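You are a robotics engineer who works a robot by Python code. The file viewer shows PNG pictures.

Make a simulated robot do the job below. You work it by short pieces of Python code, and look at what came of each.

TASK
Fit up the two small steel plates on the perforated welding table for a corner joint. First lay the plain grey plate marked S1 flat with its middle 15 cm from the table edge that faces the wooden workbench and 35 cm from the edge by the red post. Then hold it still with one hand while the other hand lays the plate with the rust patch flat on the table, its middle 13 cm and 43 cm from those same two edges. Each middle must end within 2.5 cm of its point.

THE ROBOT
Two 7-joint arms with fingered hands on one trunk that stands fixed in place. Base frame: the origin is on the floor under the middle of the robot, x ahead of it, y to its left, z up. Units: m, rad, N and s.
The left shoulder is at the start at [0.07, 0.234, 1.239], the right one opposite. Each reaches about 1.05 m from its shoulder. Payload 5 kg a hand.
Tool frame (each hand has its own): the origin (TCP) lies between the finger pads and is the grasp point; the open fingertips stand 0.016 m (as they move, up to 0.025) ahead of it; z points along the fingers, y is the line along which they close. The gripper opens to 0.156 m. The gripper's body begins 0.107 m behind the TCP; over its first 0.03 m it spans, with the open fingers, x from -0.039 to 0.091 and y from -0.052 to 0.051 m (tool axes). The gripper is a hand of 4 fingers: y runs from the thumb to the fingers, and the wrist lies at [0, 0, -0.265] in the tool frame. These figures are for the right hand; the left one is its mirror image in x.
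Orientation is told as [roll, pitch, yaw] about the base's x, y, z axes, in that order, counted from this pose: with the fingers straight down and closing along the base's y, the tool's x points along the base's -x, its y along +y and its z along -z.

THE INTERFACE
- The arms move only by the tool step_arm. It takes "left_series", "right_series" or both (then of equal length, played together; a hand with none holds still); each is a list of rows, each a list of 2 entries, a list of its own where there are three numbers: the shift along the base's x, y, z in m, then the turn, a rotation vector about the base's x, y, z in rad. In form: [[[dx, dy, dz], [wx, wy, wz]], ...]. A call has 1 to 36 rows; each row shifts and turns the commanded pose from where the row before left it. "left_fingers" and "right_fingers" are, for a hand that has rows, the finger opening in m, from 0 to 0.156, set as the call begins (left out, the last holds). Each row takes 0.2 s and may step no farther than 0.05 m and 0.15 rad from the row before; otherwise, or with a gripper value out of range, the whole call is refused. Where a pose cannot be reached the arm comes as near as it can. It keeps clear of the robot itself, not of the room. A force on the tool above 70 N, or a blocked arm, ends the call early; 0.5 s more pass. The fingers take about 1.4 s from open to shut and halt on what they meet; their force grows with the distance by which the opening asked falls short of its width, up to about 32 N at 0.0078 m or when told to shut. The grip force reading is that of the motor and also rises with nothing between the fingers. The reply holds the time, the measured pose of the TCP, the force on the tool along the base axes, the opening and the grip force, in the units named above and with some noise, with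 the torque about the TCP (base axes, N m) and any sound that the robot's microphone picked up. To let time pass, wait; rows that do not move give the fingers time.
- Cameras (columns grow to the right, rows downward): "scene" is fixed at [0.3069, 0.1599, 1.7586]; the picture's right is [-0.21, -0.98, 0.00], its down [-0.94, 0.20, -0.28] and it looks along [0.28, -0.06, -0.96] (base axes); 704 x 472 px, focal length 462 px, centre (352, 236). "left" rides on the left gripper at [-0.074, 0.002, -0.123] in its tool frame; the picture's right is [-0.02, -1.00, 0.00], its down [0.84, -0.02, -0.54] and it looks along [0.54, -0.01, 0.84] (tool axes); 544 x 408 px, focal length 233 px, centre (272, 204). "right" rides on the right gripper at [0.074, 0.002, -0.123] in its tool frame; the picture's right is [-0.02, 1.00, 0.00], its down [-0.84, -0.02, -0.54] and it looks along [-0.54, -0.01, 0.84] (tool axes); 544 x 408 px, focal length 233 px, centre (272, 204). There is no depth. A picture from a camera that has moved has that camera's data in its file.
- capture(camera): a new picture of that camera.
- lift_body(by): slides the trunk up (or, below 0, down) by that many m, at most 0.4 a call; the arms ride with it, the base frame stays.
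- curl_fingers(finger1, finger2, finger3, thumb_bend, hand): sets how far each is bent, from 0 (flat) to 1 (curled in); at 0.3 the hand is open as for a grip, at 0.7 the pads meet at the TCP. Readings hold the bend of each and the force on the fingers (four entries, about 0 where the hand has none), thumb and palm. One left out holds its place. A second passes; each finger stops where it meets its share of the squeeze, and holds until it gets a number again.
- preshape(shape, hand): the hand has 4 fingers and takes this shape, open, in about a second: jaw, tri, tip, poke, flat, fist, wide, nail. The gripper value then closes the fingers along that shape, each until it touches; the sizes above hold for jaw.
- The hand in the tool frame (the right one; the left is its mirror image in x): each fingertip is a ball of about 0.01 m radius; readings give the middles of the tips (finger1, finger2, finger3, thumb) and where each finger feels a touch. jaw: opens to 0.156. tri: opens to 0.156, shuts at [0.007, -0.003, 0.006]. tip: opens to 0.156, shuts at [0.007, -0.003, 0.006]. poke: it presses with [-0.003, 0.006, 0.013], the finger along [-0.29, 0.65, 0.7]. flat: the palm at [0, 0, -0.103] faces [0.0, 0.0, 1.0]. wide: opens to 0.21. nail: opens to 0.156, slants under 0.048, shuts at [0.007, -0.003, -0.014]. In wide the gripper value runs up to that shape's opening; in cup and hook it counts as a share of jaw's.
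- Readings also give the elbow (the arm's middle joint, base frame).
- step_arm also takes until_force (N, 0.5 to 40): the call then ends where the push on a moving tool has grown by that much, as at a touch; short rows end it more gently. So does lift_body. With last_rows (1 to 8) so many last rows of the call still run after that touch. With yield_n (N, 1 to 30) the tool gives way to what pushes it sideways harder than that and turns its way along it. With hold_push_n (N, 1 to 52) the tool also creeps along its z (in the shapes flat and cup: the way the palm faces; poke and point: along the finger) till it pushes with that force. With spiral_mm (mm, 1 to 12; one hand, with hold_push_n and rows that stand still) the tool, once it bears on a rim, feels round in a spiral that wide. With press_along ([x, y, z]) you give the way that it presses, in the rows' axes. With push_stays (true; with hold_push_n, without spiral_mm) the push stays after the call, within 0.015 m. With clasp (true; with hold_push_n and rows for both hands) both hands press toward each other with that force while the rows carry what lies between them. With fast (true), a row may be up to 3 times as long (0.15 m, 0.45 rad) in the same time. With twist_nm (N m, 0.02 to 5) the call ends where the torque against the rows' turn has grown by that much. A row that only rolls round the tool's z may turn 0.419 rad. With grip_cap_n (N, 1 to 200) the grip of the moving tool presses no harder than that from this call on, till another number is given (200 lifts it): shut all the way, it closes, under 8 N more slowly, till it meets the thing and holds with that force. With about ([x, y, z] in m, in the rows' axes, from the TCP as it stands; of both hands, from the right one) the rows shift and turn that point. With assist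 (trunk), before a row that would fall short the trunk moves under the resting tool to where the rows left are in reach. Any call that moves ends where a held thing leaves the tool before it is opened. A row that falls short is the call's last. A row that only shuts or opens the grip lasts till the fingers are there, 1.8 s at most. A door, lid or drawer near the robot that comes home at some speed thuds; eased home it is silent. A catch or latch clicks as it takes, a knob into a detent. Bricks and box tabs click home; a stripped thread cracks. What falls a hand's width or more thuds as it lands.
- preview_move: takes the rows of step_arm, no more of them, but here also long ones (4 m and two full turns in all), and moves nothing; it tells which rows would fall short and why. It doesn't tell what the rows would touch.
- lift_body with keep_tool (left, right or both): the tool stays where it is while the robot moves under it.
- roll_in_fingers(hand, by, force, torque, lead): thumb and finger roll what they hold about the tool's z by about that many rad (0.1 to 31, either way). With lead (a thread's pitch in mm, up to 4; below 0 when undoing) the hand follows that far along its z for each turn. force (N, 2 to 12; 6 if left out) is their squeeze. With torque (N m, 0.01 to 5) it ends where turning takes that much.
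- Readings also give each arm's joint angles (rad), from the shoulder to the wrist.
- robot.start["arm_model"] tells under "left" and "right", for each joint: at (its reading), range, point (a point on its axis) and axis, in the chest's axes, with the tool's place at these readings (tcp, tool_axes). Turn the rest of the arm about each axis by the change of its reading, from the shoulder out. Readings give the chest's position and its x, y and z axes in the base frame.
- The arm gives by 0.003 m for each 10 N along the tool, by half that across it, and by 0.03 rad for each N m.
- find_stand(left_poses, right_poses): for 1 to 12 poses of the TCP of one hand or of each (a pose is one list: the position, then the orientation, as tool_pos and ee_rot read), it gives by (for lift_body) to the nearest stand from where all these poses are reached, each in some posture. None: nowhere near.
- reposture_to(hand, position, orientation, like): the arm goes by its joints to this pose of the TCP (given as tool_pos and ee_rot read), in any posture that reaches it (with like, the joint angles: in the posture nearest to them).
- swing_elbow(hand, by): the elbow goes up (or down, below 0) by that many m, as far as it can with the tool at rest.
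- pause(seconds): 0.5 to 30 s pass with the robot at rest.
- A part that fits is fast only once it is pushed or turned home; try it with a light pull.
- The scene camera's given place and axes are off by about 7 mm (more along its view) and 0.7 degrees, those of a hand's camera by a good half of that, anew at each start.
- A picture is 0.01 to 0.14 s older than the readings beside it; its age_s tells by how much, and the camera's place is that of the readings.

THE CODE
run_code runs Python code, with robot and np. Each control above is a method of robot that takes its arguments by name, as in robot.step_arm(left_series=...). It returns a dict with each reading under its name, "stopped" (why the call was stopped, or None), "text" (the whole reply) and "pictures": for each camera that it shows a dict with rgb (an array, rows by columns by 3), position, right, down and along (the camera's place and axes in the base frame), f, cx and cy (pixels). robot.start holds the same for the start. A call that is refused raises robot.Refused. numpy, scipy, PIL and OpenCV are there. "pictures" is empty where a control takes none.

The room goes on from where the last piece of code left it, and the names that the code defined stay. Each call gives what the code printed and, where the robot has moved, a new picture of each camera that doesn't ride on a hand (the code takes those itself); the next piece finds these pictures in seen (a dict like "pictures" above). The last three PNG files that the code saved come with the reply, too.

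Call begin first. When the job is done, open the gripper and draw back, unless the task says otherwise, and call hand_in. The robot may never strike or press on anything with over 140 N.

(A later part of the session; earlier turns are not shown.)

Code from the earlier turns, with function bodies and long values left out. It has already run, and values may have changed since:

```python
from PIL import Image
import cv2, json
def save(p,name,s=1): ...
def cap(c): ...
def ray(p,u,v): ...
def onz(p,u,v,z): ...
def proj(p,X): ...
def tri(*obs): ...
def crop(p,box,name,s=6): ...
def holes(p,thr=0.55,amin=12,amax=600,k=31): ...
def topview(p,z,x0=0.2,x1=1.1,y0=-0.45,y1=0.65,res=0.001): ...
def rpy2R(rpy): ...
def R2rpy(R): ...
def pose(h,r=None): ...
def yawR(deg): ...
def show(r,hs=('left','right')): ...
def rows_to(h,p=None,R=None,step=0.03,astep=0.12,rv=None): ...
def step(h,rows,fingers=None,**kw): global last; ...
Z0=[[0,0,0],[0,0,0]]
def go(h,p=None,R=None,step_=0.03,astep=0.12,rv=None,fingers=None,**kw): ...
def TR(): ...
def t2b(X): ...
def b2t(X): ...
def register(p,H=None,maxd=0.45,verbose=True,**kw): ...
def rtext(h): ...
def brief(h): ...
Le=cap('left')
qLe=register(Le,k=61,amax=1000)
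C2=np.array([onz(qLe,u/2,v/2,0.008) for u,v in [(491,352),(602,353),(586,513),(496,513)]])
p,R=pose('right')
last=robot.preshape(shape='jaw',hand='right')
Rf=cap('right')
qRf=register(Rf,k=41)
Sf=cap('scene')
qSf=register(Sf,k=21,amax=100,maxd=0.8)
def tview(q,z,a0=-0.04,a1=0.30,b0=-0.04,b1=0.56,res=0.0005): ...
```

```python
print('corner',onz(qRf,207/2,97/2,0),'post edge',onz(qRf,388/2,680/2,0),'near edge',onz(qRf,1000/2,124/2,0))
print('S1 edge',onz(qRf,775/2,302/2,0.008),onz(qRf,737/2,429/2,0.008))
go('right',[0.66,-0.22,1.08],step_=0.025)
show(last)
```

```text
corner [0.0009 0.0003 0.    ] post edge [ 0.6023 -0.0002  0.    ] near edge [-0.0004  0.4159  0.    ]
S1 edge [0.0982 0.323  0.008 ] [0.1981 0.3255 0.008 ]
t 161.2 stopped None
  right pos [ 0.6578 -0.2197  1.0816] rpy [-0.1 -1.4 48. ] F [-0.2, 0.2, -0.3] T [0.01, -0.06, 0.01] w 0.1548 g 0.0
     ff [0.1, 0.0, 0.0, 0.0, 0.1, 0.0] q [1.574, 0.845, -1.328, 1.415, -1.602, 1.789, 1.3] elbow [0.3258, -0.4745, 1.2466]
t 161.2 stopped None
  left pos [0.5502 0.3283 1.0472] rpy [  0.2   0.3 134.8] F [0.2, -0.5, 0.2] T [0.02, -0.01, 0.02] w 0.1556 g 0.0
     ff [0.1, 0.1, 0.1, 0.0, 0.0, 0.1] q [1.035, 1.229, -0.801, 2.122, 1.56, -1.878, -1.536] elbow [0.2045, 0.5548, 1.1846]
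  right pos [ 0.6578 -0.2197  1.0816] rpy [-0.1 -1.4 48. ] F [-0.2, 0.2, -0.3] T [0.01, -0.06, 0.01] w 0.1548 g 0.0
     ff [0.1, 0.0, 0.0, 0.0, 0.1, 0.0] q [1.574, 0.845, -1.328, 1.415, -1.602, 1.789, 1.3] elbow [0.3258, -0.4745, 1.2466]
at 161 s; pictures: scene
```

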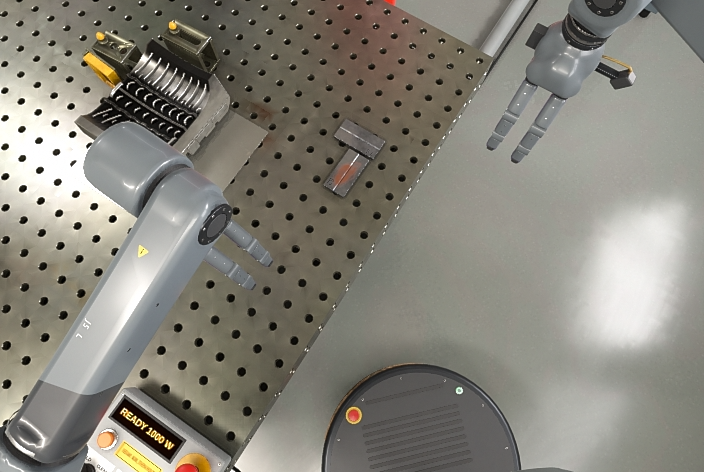

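Request:
hand_in()

```text
Handed in.
```

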